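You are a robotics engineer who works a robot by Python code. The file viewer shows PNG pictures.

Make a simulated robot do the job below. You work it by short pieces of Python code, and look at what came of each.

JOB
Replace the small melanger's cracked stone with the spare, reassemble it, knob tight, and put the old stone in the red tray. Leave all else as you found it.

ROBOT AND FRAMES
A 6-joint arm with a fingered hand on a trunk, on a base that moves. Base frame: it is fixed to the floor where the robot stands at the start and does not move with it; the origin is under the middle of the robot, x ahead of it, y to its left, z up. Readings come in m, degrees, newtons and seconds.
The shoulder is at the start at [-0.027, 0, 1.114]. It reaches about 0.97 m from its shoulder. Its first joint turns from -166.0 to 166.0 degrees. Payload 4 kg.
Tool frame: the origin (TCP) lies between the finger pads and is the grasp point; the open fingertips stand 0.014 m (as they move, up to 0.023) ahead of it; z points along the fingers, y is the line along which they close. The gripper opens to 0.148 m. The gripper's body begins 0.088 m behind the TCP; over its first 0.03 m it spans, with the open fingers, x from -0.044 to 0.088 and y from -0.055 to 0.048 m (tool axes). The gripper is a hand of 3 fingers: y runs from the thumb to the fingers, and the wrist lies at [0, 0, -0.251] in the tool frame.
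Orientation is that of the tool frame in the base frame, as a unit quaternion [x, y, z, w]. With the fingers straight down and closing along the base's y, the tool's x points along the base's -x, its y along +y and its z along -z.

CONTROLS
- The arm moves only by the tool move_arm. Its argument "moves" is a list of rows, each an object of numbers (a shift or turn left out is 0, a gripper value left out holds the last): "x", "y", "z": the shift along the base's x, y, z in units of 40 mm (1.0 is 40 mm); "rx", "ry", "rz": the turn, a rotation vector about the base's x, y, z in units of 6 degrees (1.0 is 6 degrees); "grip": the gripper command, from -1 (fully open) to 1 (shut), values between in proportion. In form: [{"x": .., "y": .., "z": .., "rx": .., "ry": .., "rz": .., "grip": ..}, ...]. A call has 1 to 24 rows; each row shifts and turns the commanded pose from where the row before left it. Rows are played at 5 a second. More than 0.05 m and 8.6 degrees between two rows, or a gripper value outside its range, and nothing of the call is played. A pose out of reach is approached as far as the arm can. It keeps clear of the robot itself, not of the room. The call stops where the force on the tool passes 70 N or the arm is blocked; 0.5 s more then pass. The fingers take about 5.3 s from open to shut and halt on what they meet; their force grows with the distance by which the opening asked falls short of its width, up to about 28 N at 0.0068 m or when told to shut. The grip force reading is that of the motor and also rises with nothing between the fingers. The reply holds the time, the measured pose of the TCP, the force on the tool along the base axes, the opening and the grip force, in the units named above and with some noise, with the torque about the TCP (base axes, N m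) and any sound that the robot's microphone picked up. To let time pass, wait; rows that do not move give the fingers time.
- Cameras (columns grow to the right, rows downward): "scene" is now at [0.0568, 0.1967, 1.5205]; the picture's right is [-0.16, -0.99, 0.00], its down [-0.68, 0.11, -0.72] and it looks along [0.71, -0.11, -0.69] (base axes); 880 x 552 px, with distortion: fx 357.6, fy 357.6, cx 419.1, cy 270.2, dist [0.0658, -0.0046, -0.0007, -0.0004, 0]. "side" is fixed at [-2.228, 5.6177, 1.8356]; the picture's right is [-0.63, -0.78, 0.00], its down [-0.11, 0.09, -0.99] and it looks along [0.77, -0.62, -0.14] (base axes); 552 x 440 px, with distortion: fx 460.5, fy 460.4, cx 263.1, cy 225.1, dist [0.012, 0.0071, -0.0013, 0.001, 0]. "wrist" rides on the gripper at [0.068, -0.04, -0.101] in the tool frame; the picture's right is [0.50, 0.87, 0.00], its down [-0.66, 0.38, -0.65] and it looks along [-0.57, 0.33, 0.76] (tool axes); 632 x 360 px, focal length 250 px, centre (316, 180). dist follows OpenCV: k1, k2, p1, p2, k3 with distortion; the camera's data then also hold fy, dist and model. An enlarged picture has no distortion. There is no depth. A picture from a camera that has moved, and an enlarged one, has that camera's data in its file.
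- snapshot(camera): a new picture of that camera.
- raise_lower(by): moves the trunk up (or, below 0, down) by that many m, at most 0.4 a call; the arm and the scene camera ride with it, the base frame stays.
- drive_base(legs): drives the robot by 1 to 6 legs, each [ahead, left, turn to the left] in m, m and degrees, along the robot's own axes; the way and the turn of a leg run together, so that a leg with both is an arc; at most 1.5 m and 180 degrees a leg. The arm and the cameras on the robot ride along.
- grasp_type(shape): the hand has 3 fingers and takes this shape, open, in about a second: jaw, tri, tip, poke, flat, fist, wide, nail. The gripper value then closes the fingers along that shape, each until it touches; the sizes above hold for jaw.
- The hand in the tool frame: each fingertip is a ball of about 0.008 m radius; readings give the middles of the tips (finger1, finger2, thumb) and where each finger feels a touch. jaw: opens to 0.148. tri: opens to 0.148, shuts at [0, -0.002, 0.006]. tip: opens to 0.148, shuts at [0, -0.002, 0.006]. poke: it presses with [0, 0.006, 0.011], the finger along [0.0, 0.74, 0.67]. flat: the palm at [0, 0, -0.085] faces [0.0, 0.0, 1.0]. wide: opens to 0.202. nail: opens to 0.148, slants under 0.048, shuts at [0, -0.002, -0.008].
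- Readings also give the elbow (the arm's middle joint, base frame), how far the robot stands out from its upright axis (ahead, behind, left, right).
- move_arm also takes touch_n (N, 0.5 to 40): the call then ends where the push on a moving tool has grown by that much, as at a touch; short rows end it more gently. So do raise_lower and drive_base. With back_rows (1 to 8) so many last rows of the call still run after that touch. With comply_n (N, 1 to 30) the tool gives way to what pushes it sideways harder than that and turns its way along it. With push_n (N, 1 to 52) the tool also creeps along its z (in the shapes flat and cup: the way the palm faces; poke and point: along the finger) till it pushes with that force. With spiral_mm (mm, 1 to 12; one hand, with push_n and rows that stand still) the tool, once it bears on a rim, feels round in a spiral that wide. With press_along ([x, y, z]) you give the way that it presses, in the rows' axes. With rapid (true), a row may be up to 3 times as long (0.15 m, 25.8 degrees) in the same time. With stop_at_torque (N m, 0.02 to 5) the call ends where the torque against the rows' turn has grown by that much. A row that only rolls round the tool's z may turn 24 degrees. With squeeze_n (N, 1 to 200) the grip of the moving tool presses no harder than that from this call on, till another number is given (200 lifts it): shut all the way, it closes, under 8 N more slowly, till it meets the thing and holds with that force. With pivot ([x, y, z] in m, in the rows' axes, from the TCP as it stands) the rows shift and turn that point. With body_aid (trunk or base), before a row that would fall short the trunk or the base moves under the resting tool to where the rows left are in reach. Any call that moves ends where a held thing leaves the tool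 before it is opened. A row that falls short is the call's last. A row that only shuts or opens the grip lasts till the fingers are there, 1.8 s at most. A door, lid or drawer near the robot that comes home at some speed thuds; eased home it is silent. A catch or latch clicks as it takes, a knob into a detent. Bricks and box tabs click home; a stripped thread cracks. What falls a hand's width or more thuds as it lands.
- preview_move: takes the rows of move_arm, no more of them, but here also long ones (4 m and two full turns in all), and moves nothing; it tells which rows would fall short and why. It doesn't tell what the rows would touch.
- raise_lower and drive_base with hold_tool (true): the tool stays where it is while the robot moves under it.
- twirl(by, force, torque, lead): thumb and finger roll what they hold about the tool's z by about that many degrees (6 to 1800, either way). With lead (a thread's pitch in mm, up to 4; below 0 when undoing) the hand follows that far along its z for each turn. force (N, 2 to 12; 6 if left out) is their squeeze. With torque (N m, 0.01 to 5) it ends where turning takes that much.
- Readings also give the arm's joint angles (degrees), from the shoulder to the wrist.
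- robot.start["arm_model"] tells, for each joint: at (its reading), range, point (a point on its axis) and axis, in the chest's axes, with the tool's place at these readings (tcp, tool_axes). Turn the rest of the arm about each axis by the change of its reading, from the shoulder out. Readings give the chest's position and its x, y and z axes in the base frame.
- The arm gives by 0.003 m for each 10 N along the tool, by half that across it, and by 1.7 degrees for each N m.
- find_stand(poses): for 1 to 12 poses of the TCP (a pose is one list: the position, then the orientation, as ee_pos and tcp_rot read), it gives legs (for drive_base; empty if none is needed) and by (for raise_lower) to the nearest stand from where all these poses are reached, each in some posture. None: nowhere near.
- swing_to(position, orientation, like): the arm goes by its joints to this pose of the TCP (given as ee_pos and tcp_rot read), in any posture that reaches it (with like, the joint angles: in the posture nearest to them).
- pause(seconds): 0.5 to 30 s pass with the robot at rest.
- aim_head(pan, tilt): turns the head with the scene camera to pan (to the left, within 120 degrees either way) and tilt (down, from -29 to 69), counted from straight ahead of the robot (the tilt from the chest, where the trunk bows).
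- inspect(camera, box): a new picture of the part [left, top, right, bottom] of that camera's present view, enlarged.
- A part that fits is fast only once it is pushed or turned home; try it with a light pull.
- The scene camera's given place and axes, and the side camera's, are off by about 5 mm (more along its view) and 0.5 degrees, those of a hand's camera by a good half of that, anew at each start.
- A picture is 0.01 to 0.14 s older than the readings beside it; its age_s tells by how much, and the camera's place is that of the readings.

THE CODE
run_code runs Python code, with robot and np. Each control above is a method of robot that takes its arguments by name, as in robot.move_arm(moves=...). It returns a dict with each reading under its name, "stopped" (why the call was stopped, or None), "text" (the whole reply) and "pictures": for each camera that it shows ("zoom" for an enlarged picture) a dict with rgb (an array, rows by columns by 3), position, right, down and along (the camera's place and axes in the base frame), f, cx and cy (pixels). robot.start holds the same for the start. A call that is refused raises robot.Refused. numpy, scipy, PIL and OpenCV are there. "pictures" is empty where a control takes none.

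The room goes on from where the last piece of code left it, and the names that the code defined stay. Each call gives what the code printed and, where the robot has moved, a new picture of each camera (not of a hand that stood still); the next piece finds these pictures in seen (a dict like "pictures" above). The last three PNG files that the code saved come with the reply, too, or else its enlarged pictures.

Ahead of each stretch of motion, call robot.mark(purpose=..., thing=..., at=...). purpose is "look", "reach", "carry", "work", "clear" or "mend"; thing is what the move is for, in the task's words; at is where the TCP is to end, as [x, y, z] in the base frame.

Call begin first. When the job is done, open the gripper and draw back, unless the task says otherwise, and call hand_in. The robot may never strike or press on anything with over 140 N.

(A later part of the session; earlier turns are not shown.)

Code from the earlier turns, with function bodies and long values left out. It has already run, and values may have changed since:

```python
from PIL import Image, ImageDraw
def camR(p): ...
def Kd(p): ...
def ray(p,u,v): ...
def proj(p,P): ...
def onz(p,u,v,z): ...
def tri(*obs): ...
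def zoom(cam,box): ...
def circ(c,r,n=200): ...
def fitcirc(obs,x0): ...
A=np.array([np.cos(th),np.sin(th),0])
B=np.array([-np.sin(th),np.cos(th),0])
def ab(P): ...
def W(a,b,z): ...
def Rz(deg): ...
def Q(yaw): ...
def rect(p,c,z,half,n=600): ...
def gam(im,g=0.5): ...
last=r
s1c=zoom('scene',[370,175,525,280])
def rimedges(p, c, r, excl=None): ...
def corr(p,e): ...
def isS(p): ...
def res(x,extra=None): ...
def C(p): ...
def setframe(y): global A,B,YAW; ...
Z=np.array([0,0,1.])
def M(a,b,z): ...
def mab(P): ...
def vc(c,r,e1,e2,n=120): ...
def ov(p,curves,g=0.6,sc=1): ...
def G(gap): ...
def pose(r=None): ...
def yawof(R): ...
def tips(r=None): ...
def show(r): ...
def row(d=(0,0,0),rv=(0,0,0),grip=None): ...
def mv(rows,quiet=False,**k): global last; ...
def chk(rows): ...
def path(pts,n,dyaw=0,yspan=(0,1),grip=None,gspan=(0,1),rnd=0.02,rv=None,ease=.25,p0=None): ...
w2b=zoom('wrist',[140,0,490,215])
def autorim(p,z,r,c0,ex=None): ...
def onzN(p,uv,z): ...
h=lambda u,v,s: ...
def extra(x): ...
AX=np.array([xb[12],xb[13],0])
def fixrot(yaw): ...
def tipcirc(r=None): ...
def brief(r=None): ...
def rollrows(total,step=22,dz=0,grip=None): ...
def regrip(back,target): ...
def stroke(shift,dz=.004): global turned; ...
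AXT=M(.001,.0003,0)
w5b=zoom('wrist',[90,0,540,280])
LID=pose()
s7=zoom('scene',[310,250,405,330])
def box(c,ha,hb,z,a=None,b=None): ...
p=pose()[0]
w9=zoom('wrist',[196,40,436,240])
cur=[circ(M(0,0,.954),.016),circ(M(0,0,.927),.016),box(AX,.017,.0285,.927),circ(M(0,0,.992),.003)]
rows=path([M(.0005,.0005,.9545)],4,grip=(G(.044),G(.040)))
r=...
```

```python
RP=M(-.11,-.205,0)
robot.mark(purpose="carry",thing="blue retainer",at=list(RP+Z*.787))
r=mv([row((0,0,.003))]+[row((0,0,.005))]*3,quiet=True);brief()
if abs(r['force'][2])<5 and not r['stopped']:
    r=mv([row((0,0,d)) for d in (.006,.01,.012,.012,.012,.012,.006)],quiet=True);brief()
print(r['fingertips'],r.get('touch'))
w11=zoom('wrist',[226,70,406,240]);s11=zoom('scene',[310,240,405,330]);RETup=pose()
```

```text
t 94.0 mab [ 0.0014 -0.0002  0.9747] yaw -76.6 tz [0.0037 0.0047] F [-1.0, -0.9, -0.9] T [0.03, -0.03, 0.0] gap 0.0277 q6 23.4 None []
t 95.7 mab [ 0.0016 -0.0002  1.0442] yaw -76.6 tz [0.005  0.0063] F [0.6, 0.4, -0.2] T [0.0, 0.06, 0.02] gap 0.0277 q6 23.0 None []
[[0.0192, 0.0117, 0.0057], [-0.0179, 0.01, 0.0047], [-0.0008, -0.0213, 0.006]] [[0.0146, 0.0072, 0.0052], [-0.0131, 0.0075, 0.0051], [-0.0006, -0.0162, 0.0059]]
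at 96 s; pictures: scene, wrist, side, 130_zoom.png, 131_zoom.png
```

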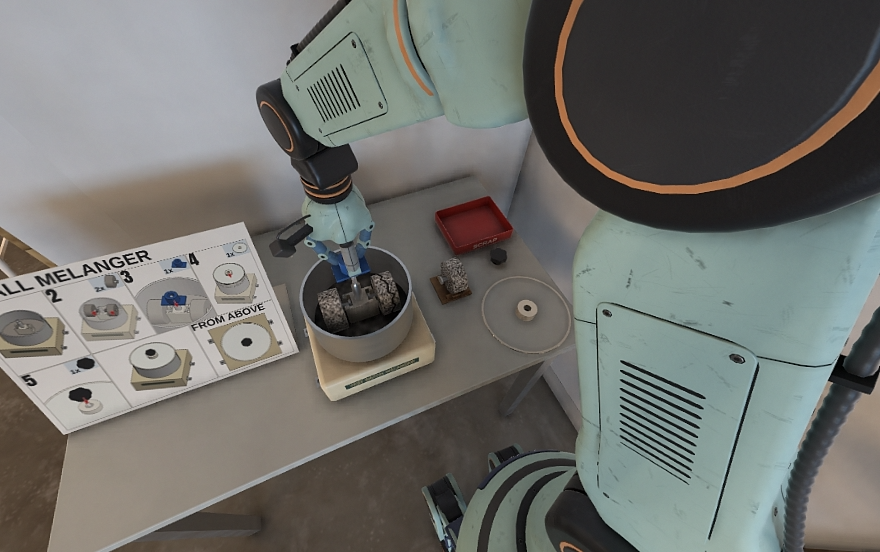

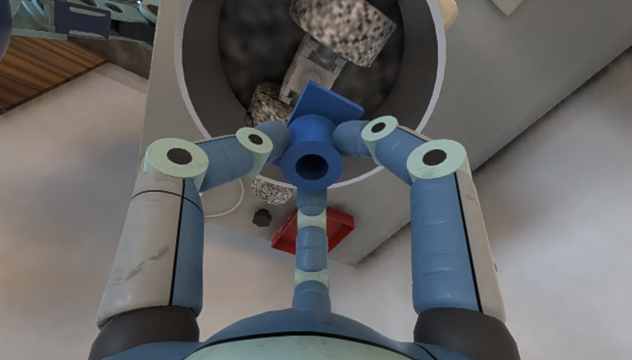

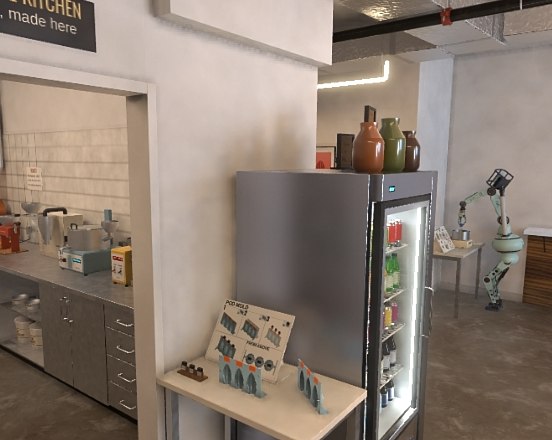

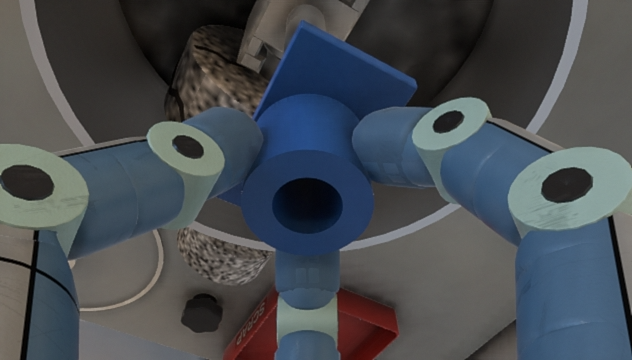

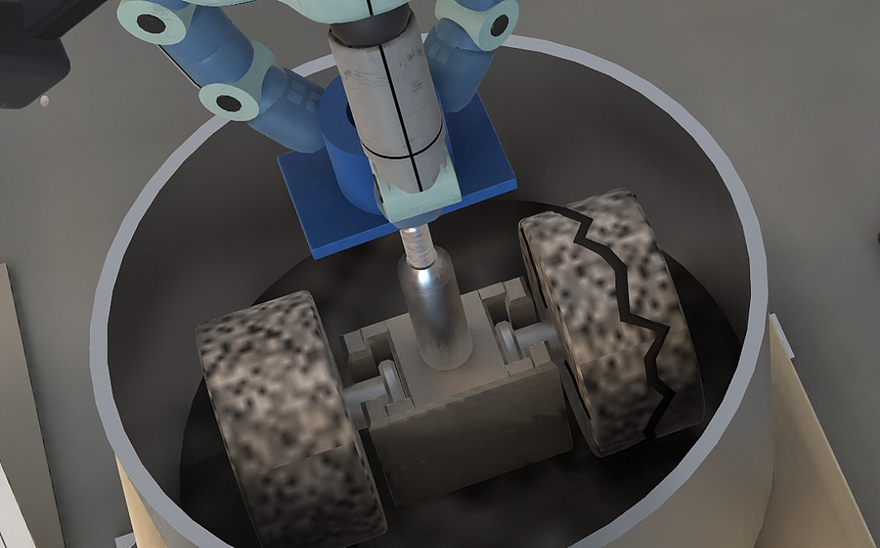

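```python
rows=path([M(-.1,-.19,1.045),RP+Z*.95,RP+Z*.80],20,rnd=.04)
print(robot.preview_move(moves=rows)['text'])
r=mv(rows,quiet=True);brief()
if not r['stopped']:
    r=mv([row((0,0,-.003))]*2+[row((0,0,-.0015))]*10,quiet=True,touch_n=2.5);brief()
RET=pose();print(tipcirc())
w12=zoom('wrist',[226,70,406,240]);s12=zoom('scene',[330,262,405,322])
```

```text
every row is in reach
fingertips at the last pose, as now bent (base frame): [[0.633, -0.088, 0.795], [0.64, -0.124, 0.795], [0.606, -0.113, 0.794]]
t 100.1 mab [-0.1104 -0.2041  0.8   ] yaw -76.7 tz [0.0025 0.0031] F [-0.5, 0.2, -0.2] T [-0.01, 0.02, -0.03] gap 0.0277 q6 -21.0 None []
t 101.8 mab [-0.1099 -0.2033  0.7919] yaw -76.7 tz [0.0025 0.0031] F [0.1, 0.9, 1.1] T [0.02, -0.01, -0.01] gap 0.0278 q6 -25.1 stopped in row 6: the force on the tool changed by as much as was asked; the commanded pose now lies on the row's line, as far along as the tool got []
(array([ 0.6252, -0.1061,  0.0212]), array([0.7865, 0.7872, 0.7858]))
at 102 s; pictures: scene, wrist, side, 136_zoom.png, 137_zoom.png
```

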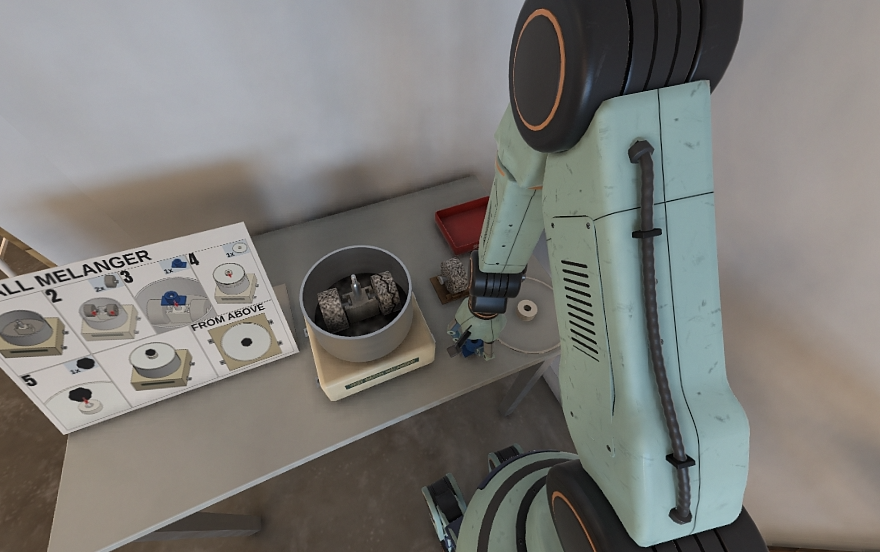

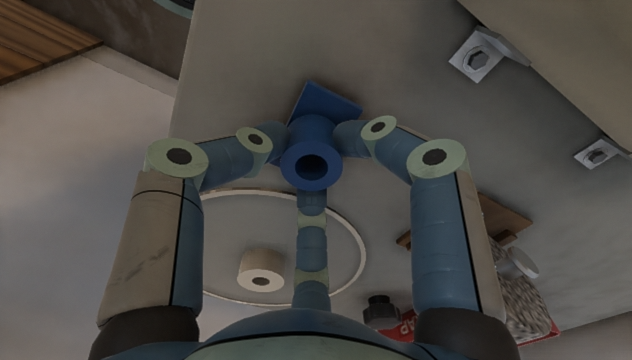

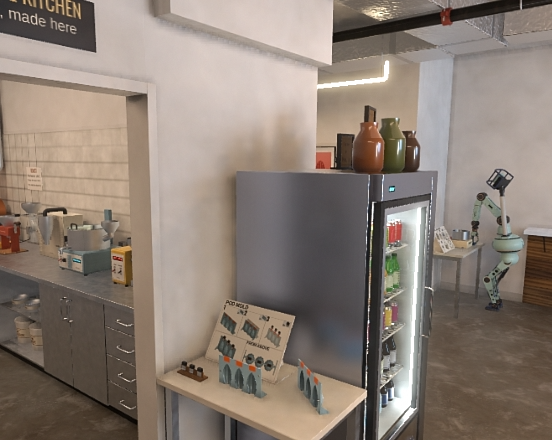

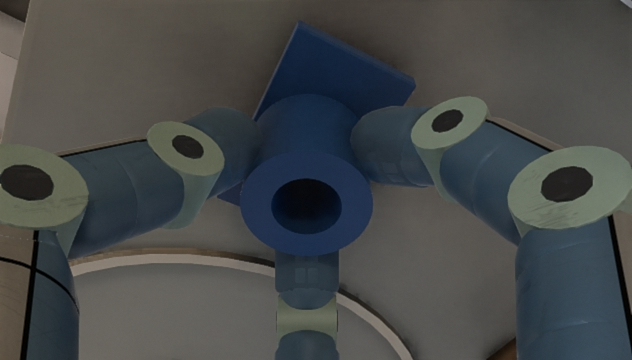

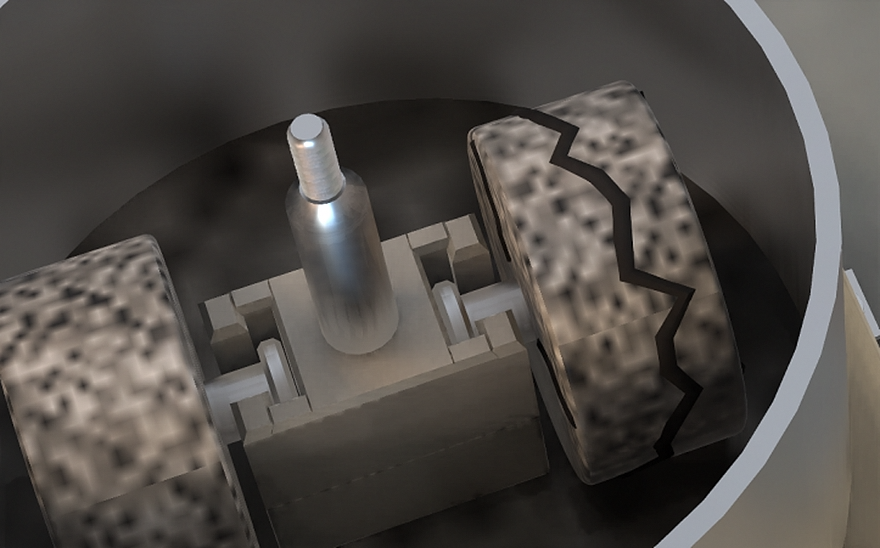

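```python
Image.fromarray(gam(rect(C(s12),M(0,-.02,0),.9225,0.03,900),.7)).save('k.png')
robot.mark(purpose="clear",thing="blue retainer",at=list(RET[0]+Z*.1))
r=mv([row(grip=G(.052))],quiet=True);brief()
w13=zoom('wrist',[226,70,406,240])
SG=M(.001,-.077,.9185)
robot.mark(purpose="reach",thing="cracked stone",at=list(SG))
p=pose()[0]
rows=path([p+Z*.17,M(-.06,-.15,1.01),SG+Z*.092,SG+Z*.058],19,rv=fixrot(-106.7),yspan=(.2,.8),rnd=.025,grip=(G(.052),G(.106)),gspan=(.1,.8))
r=mv(rows,quiet=True);brief();print(r['fingertips'],[mab(t) for t in tips()])
w14=zoom('wrist',[130,0,500,210]);s14=zoom('scene',[315,215,455,330])
def stonec(c,ax=None,R=.039,w=.036):
    ax=B if ax is None else ax;e1=np.cross(ax,Z);e1/=np.linalg.norm(e1);e2=np.cross(e1,ax)
    return [vc(c+ax*w/2,R,e1,e2),vc(c-ax*w/2,R,e1,e2),vc(c+ax*(w/2+.014),.009,e1,e2),vc(c+ax*(w/2+.017),.009,e1,e2)]
cur=stonec(M(0,-.0515,.9065))+[np.array([t,t-Z*.058]) for t in tips()]
ov(w14,cur,sc=2).save('a.png');ov(s14,cur,sc=1.5).save('b.png')
```

```text
t 103.0 mab [-0.1098 -0.2033  0.7918] yaw -76.7 tz [0.0025 0.0031] F [-0.05, -0.09, 0.51] T [-0.02, -0.01, -0.01] gap 0.052 q6 -25.1 None []
t 107.2 mab [ 0.0009 -0.0785  0.9749] yaw -106.7 tz [-0.002 -0.004] F [0.5, -0.8, 0.2] T [-0.01, 0.0, -0.01] gap 0.1028 q6 42.6 None []
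[[0.0531, 0.0296, 0.0062], [-0.0521, 0.0301, 0.0062], [-0.0002, -0.0614, 0.006]] [array([ 0.053 , -0.0473,  0.9684]), array([ 0.0009, -0.1386,  0.9689]), array([-0.0524, -0.048 ,  0.9689])]
at 107 s; pictures: scene, wrist, side, k.png, a.png, b.png
```

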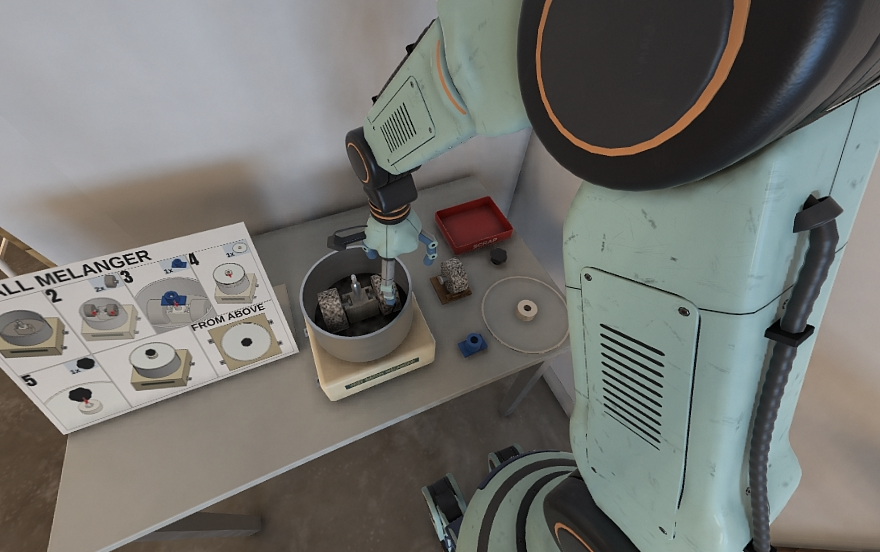

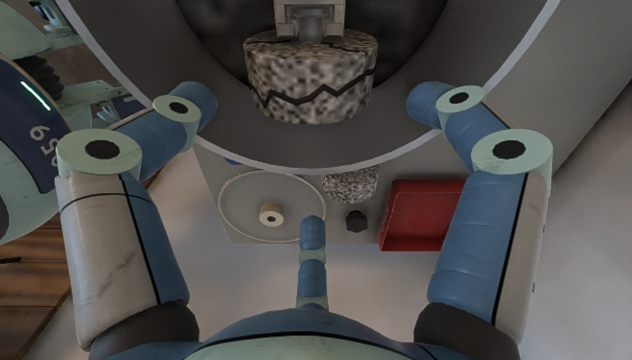

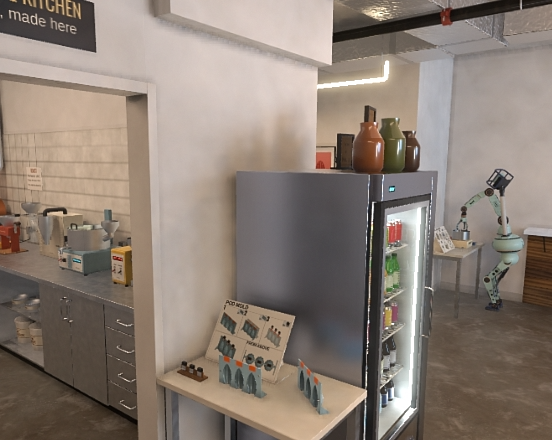

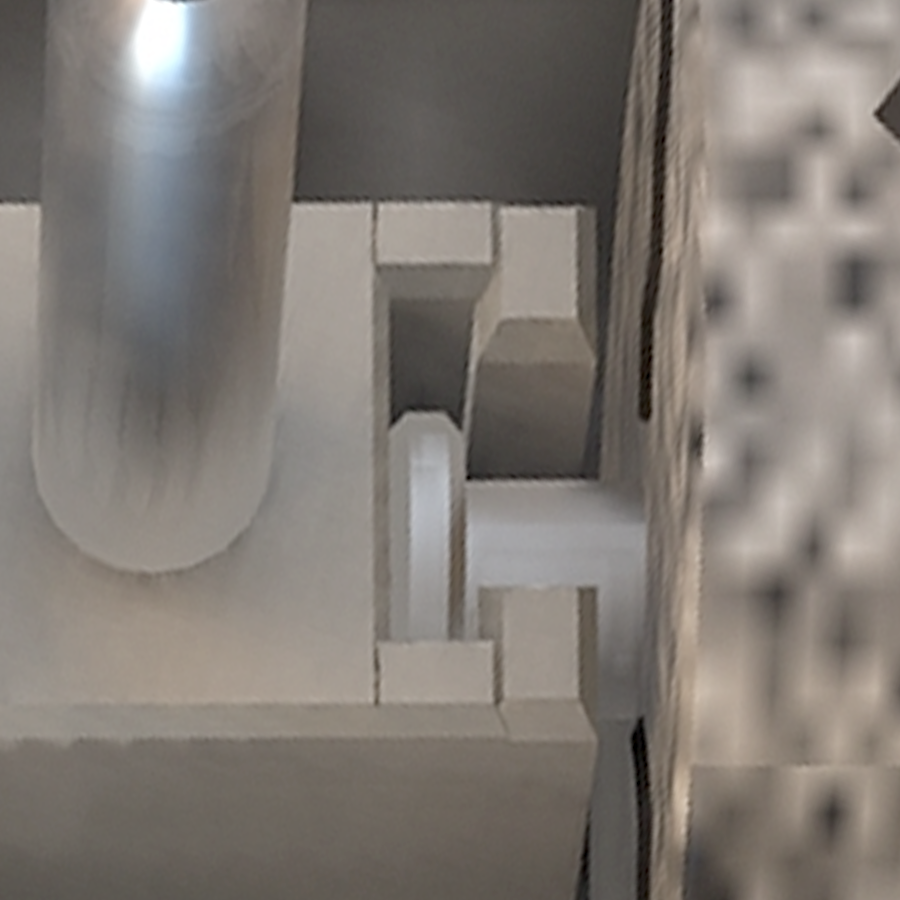

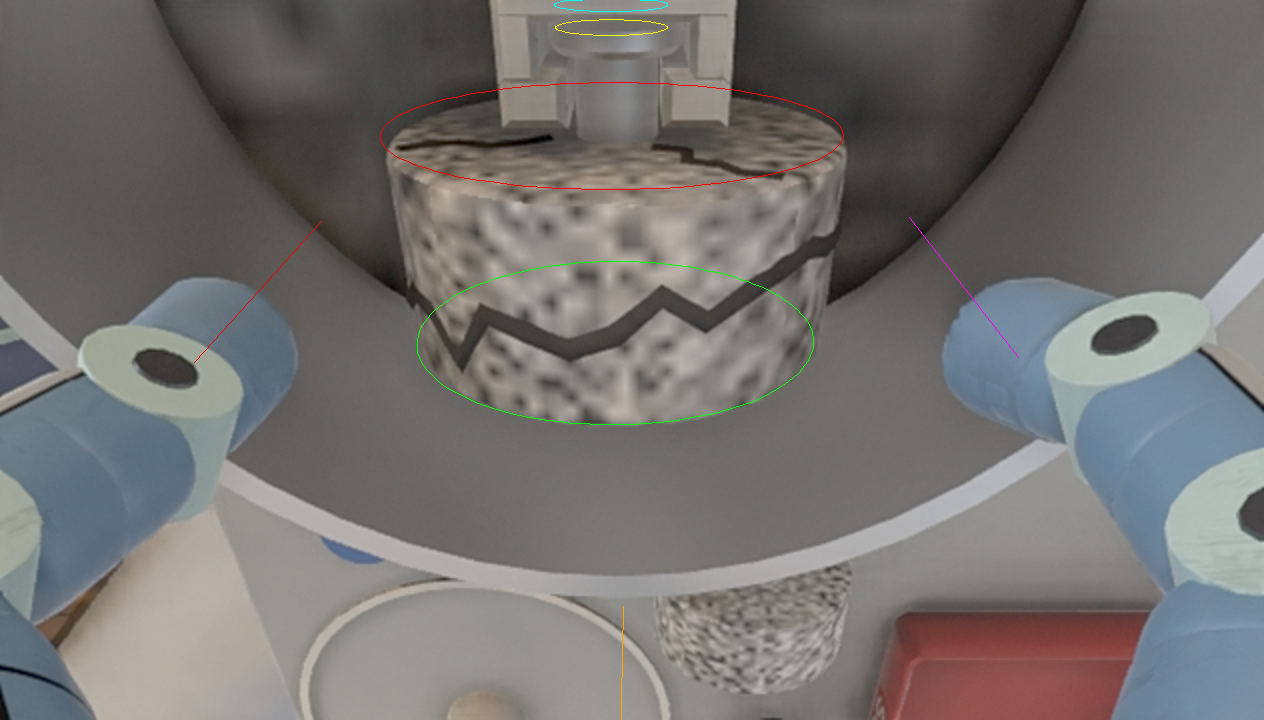

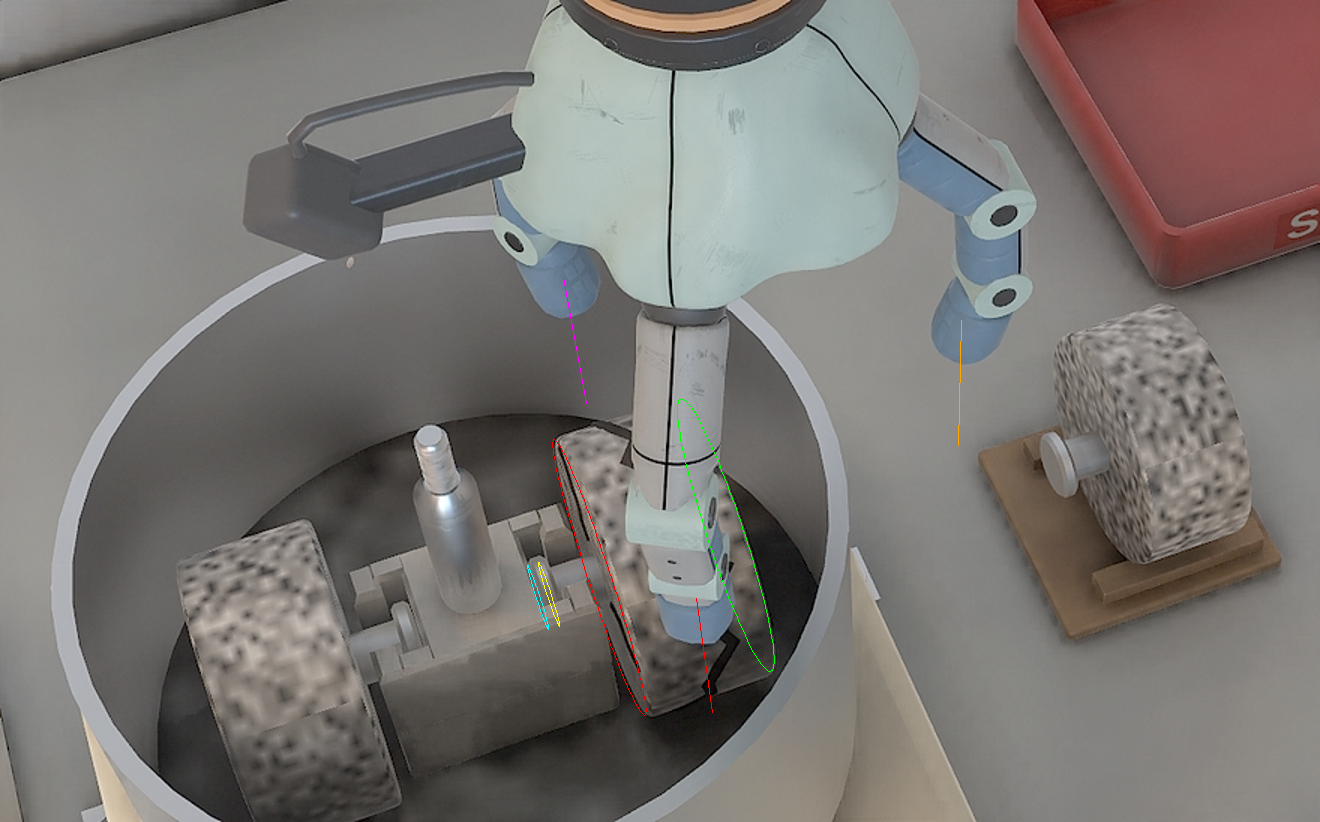

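```python
T14=pose();w14b=zoom('wrist',[236,0,386,130]);w14c=zoom('wrist',[305,160,405,240]);s14b=zoom('scene',[415,248,490,312])
p=pose()[0]
r=mv(path([p-Z*.057],12),quiet=True,touch_n=5);brief();print([mab(t) for t in tips()])
w15=zoom('wrist',[130,0,500,210]);s15=zoom('scene',[325,225,455,330]);T15=pose()
```

```text
t 110.2 mab [ 0.0002 -0.0776  0.9195] yaw -106.7 tz [-0.002 -0.004] F [-0.2, -0.1, 0.2] T [-0.02, 0.0, 0.01] gap 0.1028 q6 43.1 None []
[array([ 0.0523, -0.0464,  0.913 ]), array([ 0.0002, -0.1378,  0.9135]), array([-0.0531, -0.0471,  0.9135])]
at 110 s; pictures: scene, wrist, side, 147_zoom.png, 149_zoom.png, 150_zoom.png
```

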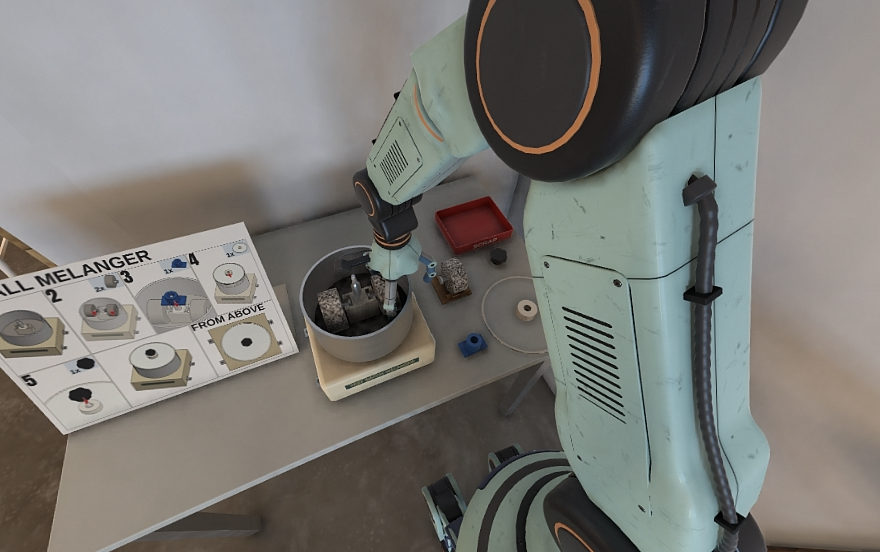

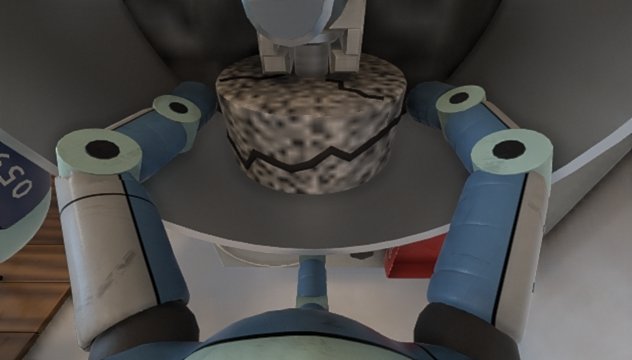

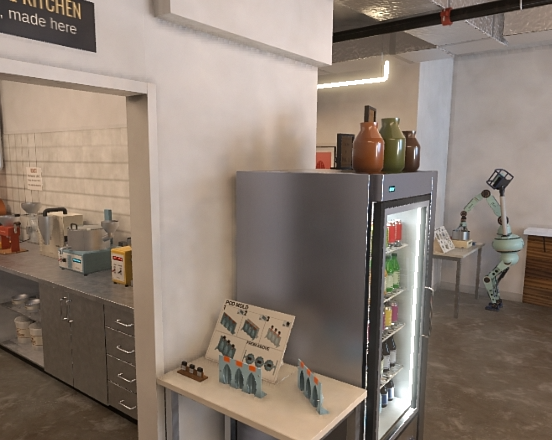

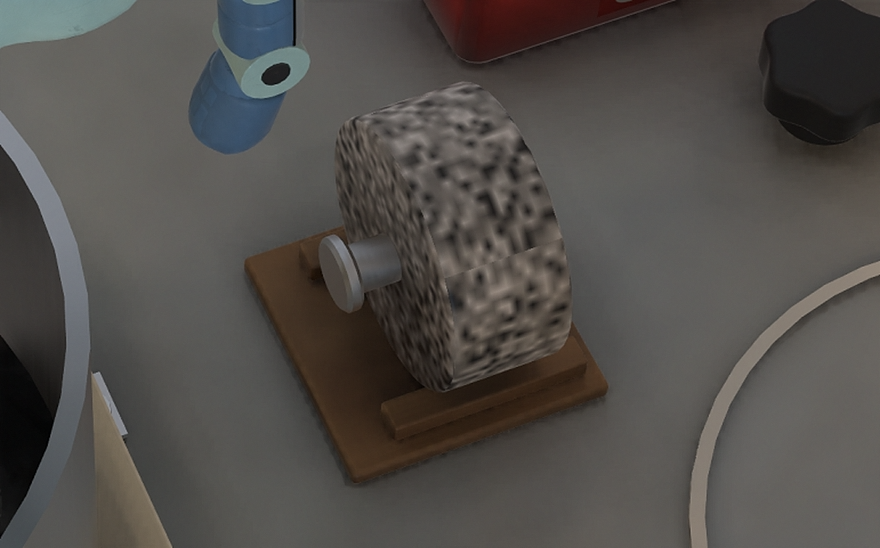

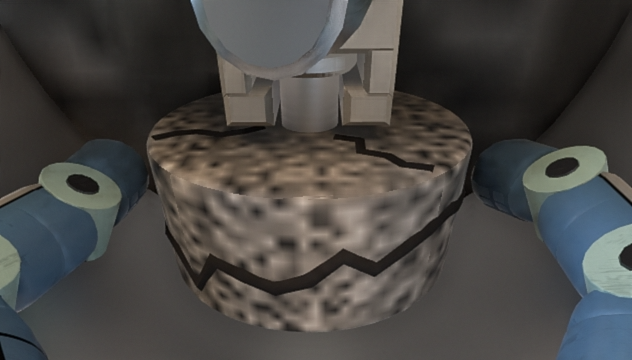

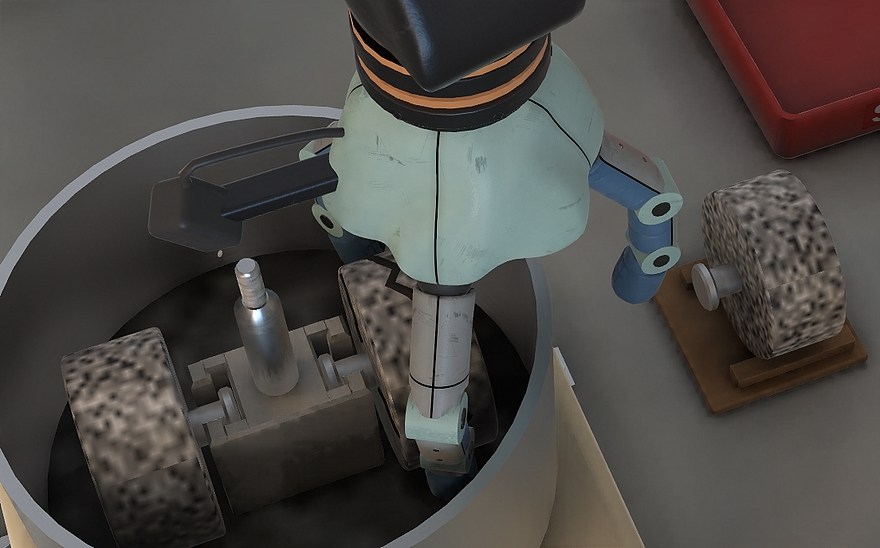

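```python
r=mv([row(grip=G(.072)),row(),row(),row()],squeeze_n=200);print([mab(t) for t in tips()])
w16=zoom('wrist',[130,0,500,210]);s16=zoom('scene',[325,225,455,330]);T16=pose()
```

```text
clock: 112.1
ee_pos: [0.7034, 0.0414, 0.9192]
tcp_rot: [0.801, 0.598, -0.003, 0.001]
force: [-0.6, 2.4, 1.8]
mean force: [-0.91, 2.17, -0.15]
ft_torque: [-0.03, -0.02, 0.12]
finger_gap: 0.0766
grasp_force: 19.6
fingertips: [[0.0416, 0.0269, 0.0059], [-0.0254, 0.0132, 0.0027], [-0.0009, -0.0511, 0.006]]
touch: [[0.0403, 0.0236, 0.0062], [-0.0188, 0.0118, 0.0022], [0.0015, -0.0471, 0.0063]]
joint angles: [-10.6, 19.5, 0.0, 116.6, -2.9, 36.0, 42.9]
joints allow a turn about the tool's z of: [130.0, -210.0]
  mab [-0.     -0.077   0.9192] yaw -106.5 toolz [-0.0036 -0.0052 -1.    ] stopped None
[array([ 0.044 , -0.0543,  0.913 ]), array([-0.0012, -0.1056,  0.9166]), array([-0.0448, -0.0524,  0.9133])]
at 112 s; pictures: scene, wrist, side, 153_zoom.png, 154_zoom.png
```

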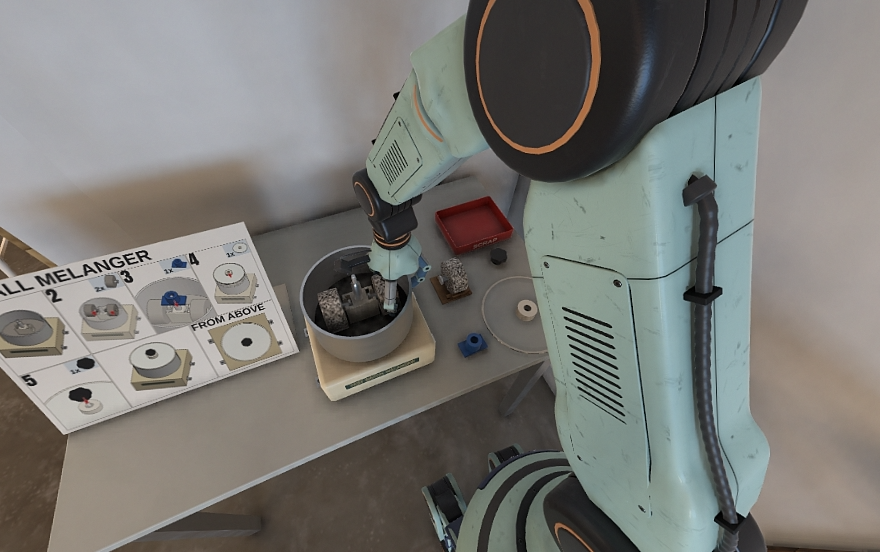

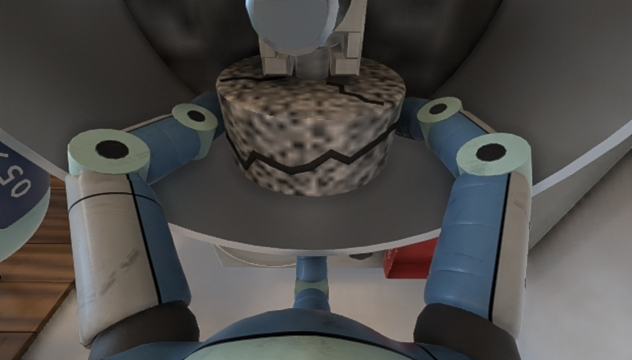

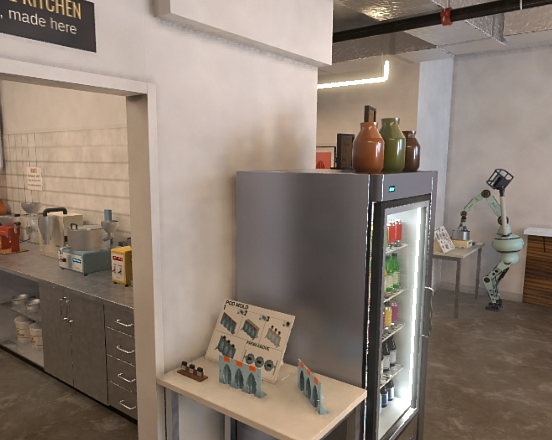

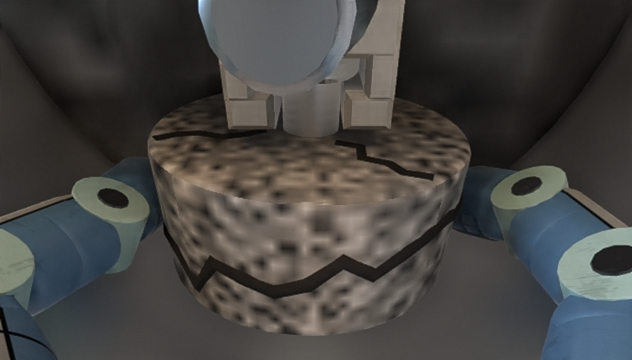

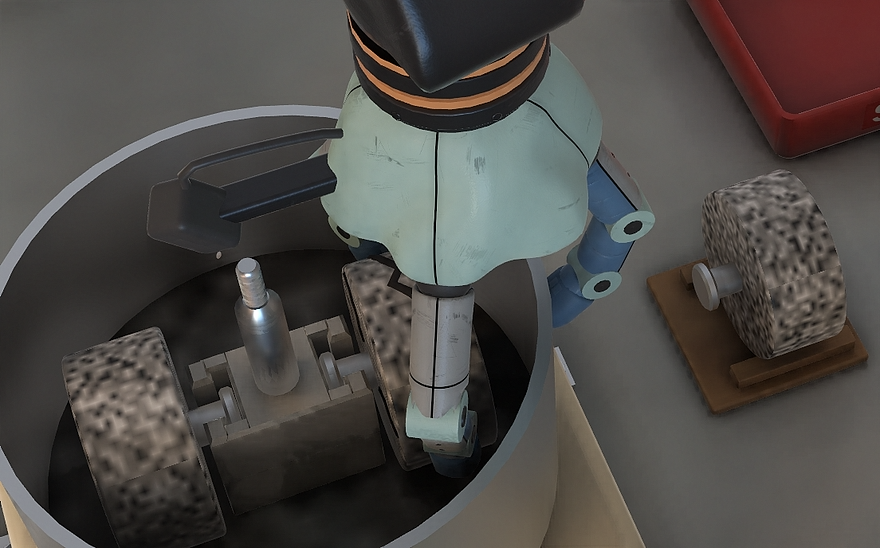

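```python
def fing(r=None):
    r=r or last;F=np.array(r['fingertips']);print('  r',np.hypot(F[:,0],F[:,1]),'z',F[:,2],'gap',r['finger_gap'],'grip',r['grasp_force'],'touch',r.get('touch'))
r=mv([row(),row(),row(),row()],squeeze_n=11,quiet=True);brief();fing()
s17=zoom('scene',[325,225,455,330])
```

```text
t 113.1 mab [ 0.0005 -0.0773  0.9187] yaw -106.7 tz [-0.0008 -0.0056] F [0.02, 2.04, 0.06] T [0.03, 0.0, 0.01] gap 0.0787 q6 43.1 None []
  r [0.0506 0.0285 0.0527] z [0.0053 0.0033 0.0057] gap 0.0787 grip 11.8 touch [[0.0405, 0.0213, 0.006], None, [0.0019, -0.048, 0.0059]]
at 113 s; pictures: scene, wrist, side, 157_zoom.png
```

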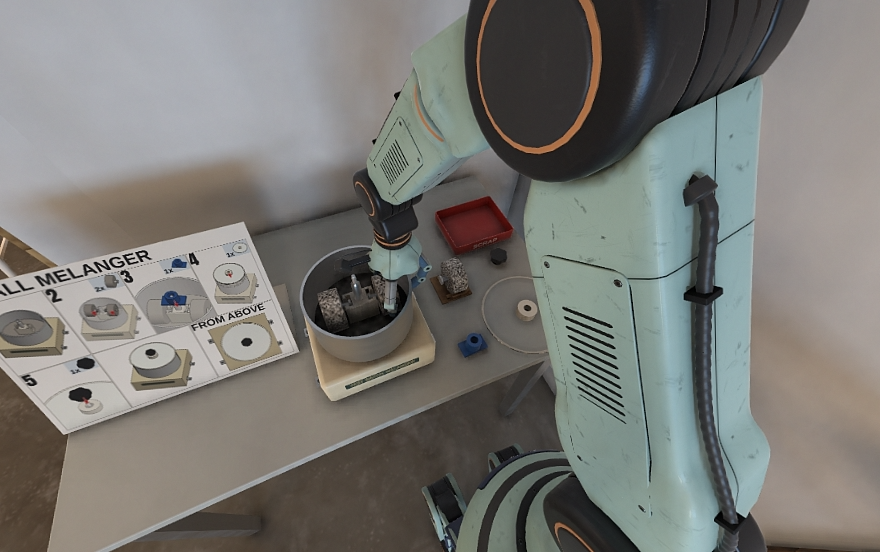

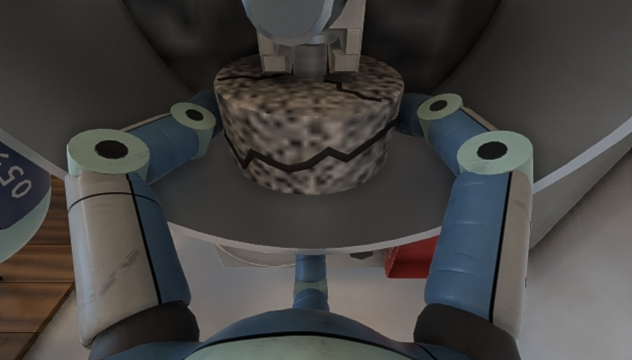

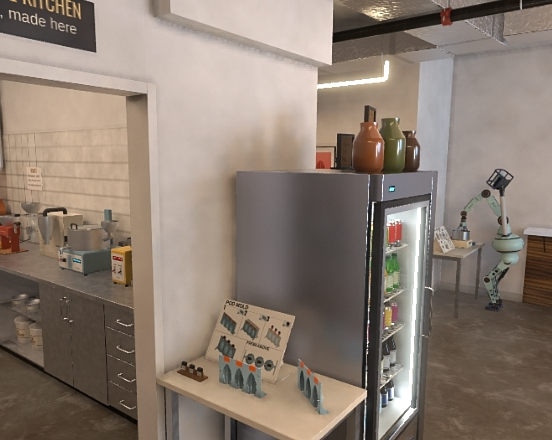

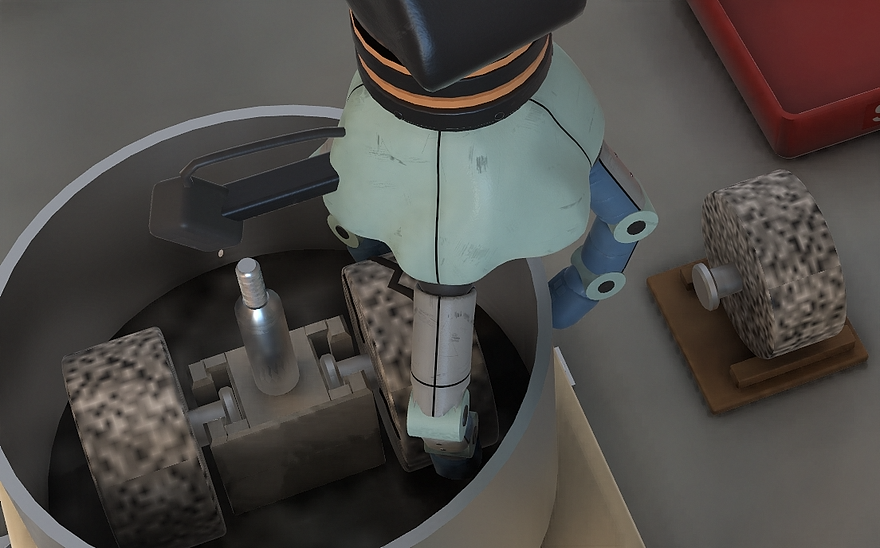

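```python
w17=zoom('wrist',[130,0,500,210]);T17=pose()
trayc=[onz(C(s1c),*uv,.787) for uv in [(378,190),(660,110),(786,280),(487,381)]];print([mab(t) for t in trayc]);TRAY=np.mean(trayc,0);print(mab(TRAY))
robot.mark(purpose="carry",thing="cracked stone",at=list(TRAY-B*.015+Z*.025))
r=mv([row(Z*.002+B*.0001)]*4+[row(),row(),row()],quiet=True);brief();fing()
w18=zoom('wrist',[130,0,500,210]);s18=zoom('scene',[325,225,455,330]);T18=pose()
```

```text
[array([ 0.269 , -0.2762,  0.787 ]), array([ 0.2671, -0.4415,  0.787 ]), array([ 0.1349, -0.4426,  0.787 ]), array([ 0.1319, -0.2751,  0.787 ])]
[ 0.2008 -0.3589  0.787 ]
t 114.9 mab [ 0.0009 -0.0797  0.9241] yaw -106.6 tz [-0.0024 -0.0068] F [-0.91, 0.69, -5.14] T [-0.12, 0.01, 0.05] gap 0.0788 q6 43.4 None []
  r [0.0511 0.0288 0.0527] z [0.0062 0.0034 0.0057] gap 0.0788 grip 11.2 touch [[0.0408, 0.0203, 0.0056], [-0.0178, 0.0094, 0.0037], [0.0019, -0.0481, 0.0063]]
at 115 s; pictures: scene, wrist, side, 159_zoom.png, 161_zoom.png, 162_zoom.png
```

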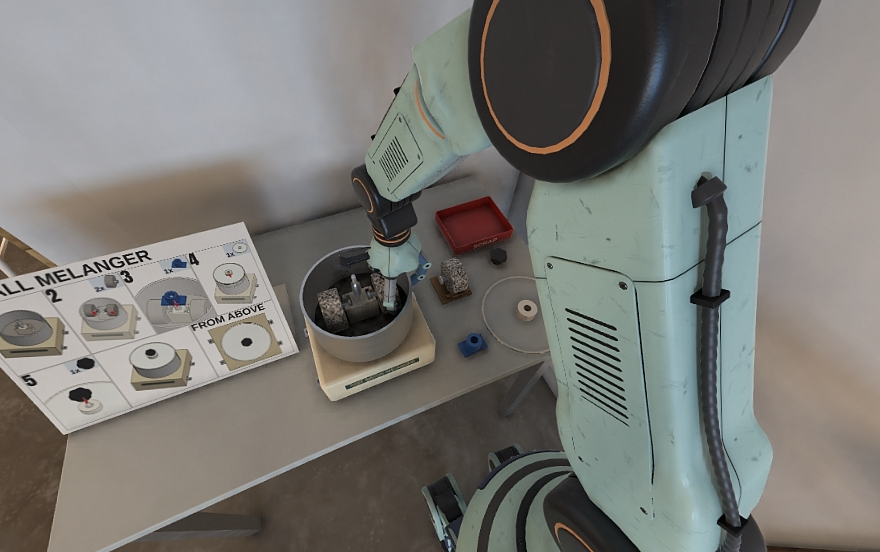

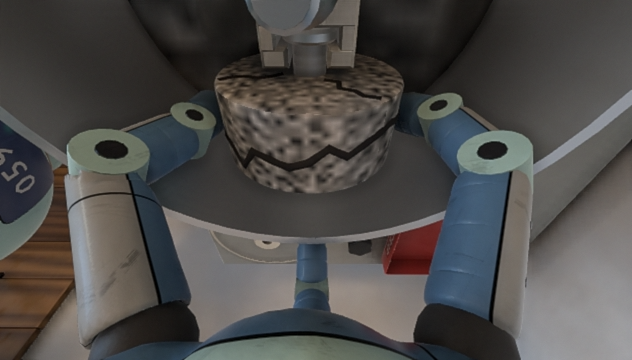

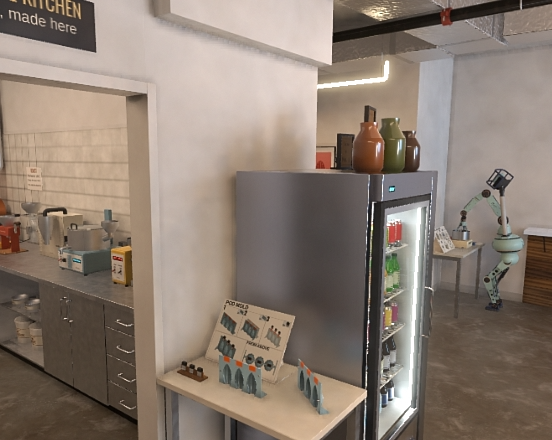

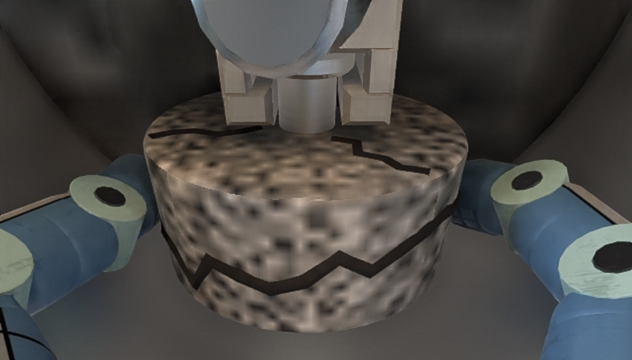

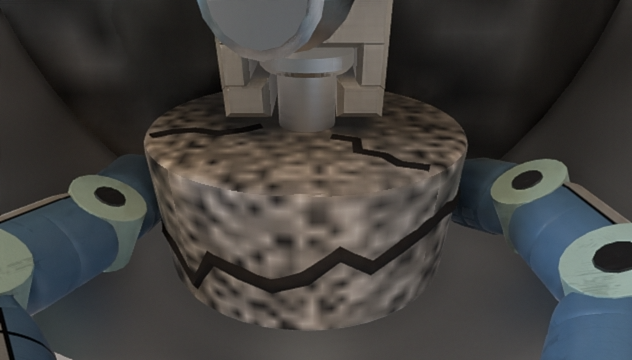

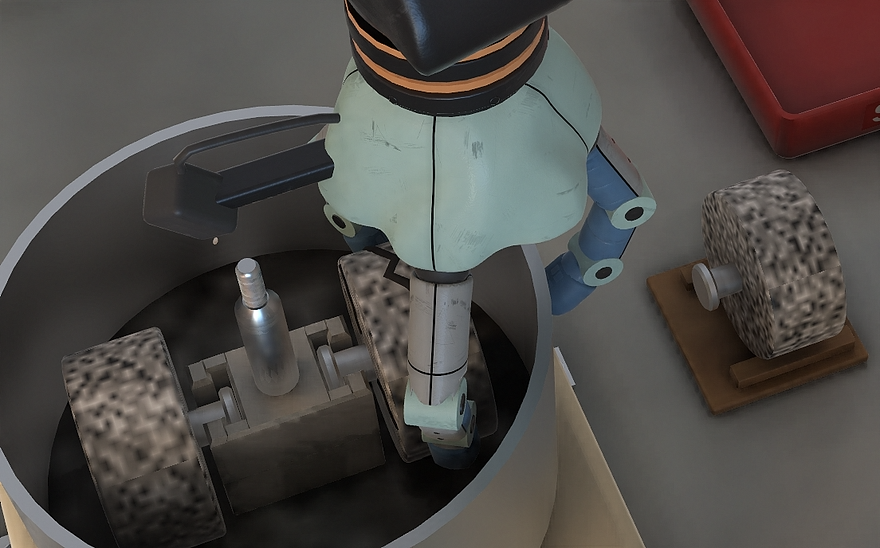

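```python
r=mv([row(Z*.003)]*8+[row(),row(),row()],quiet=True);brief();fing()
w19=zoom('wrist',[130,0,500,210]);s19=zoom('scene',[325,225,455,330]);T19=pose()
```

```text
t 117.2 mab [ 0.0007 -0.0778  0.9524] yaw -106.7 tz [-0.0004 -0.0028] F [-0.02, -0.93, -5.18] T [-0.13, -0.04, -0.02] gap 0.0786 q6 42.9 None []
  r [0.0494 0.0288 0.0523] z [0.0063 0.0034 0.0055] gap 0.0786 grip 11.0 touch [[0.041, 0.0219, 0.0061], [-0.0186, 0.0098, 0.0028], [0.0021, -0.0478, 0.0059]]
at 117 s; pictures: scene, wrist, side, 165_zoom.png, 166_zoom.png
```

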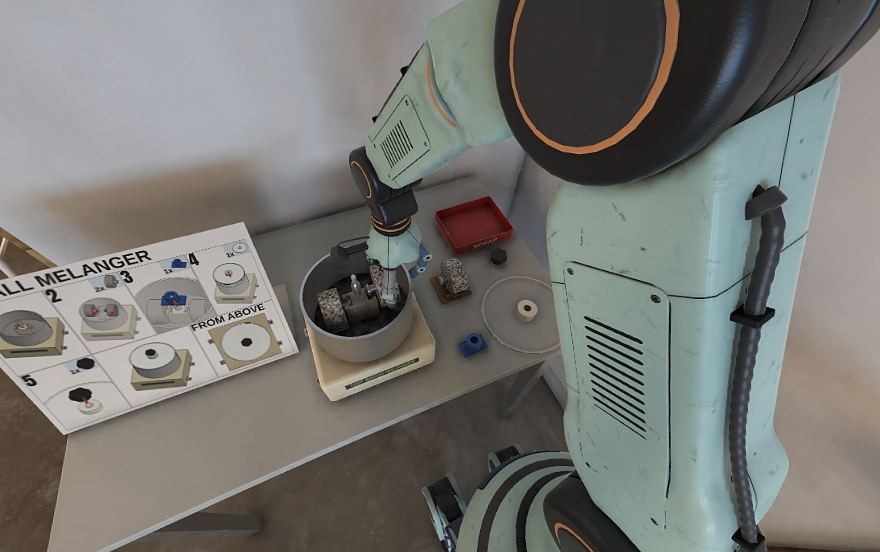

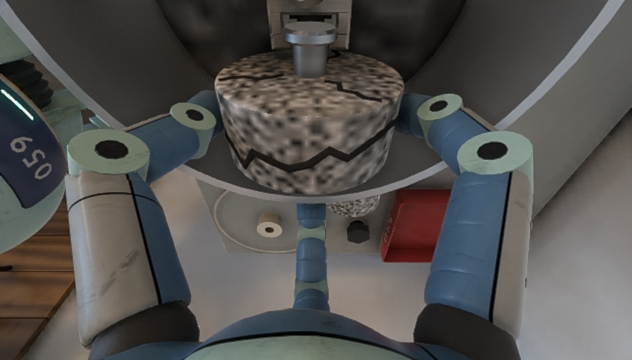

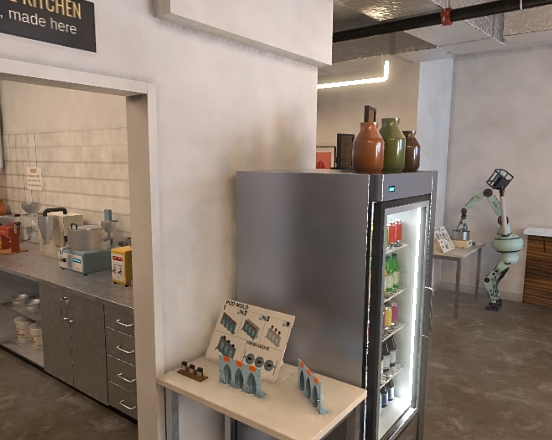

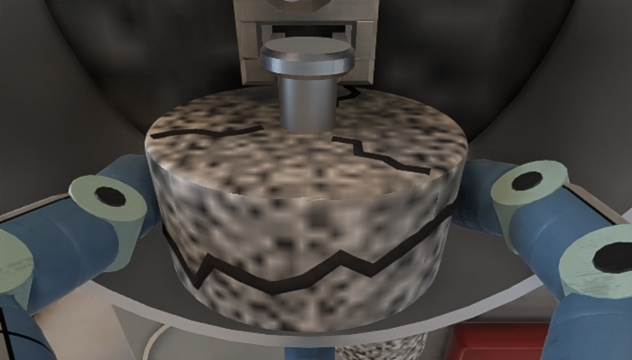

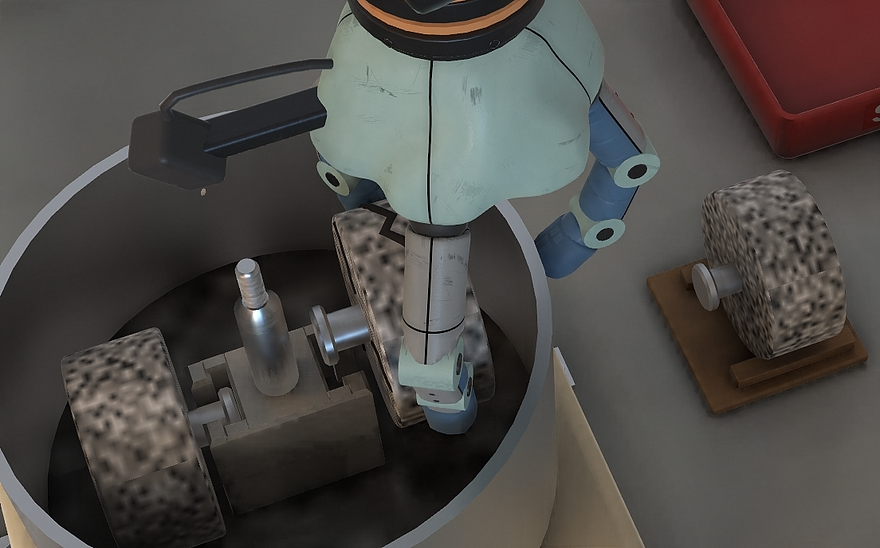

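```python
p=pose()[0]
r=mv(path([p+Z*.02-B*.003,p+Z*.072-B*.006],10),quiet=True);brief();fing()
w20=zoom('wrist',[130,0,500,210]);s20=zoom('scene',[315,185,475,330]);T20=pose()
```

```text
t 119.6 mab [ 0.0005 -0.0838  1.0217] yaw -106.7 tz [-0.0004 -0.0028] F [0.2, 0.6, -5.1] T [-0.09, -0.04, 0.02] gap 0.0786 q6 41.7 None []
  r [0.0494 0.0267 0.0523] z [0.0063 0.0024 0.0055] gap 0.0786 grip 10.9 touch [[0.0409, 0.0219, 0.0066], None, [0.0013, -0.0481, 0.0058]]
at 120 s; pictures: scene, wrist, side, 169_zoom.png, 170_zoom.png
```

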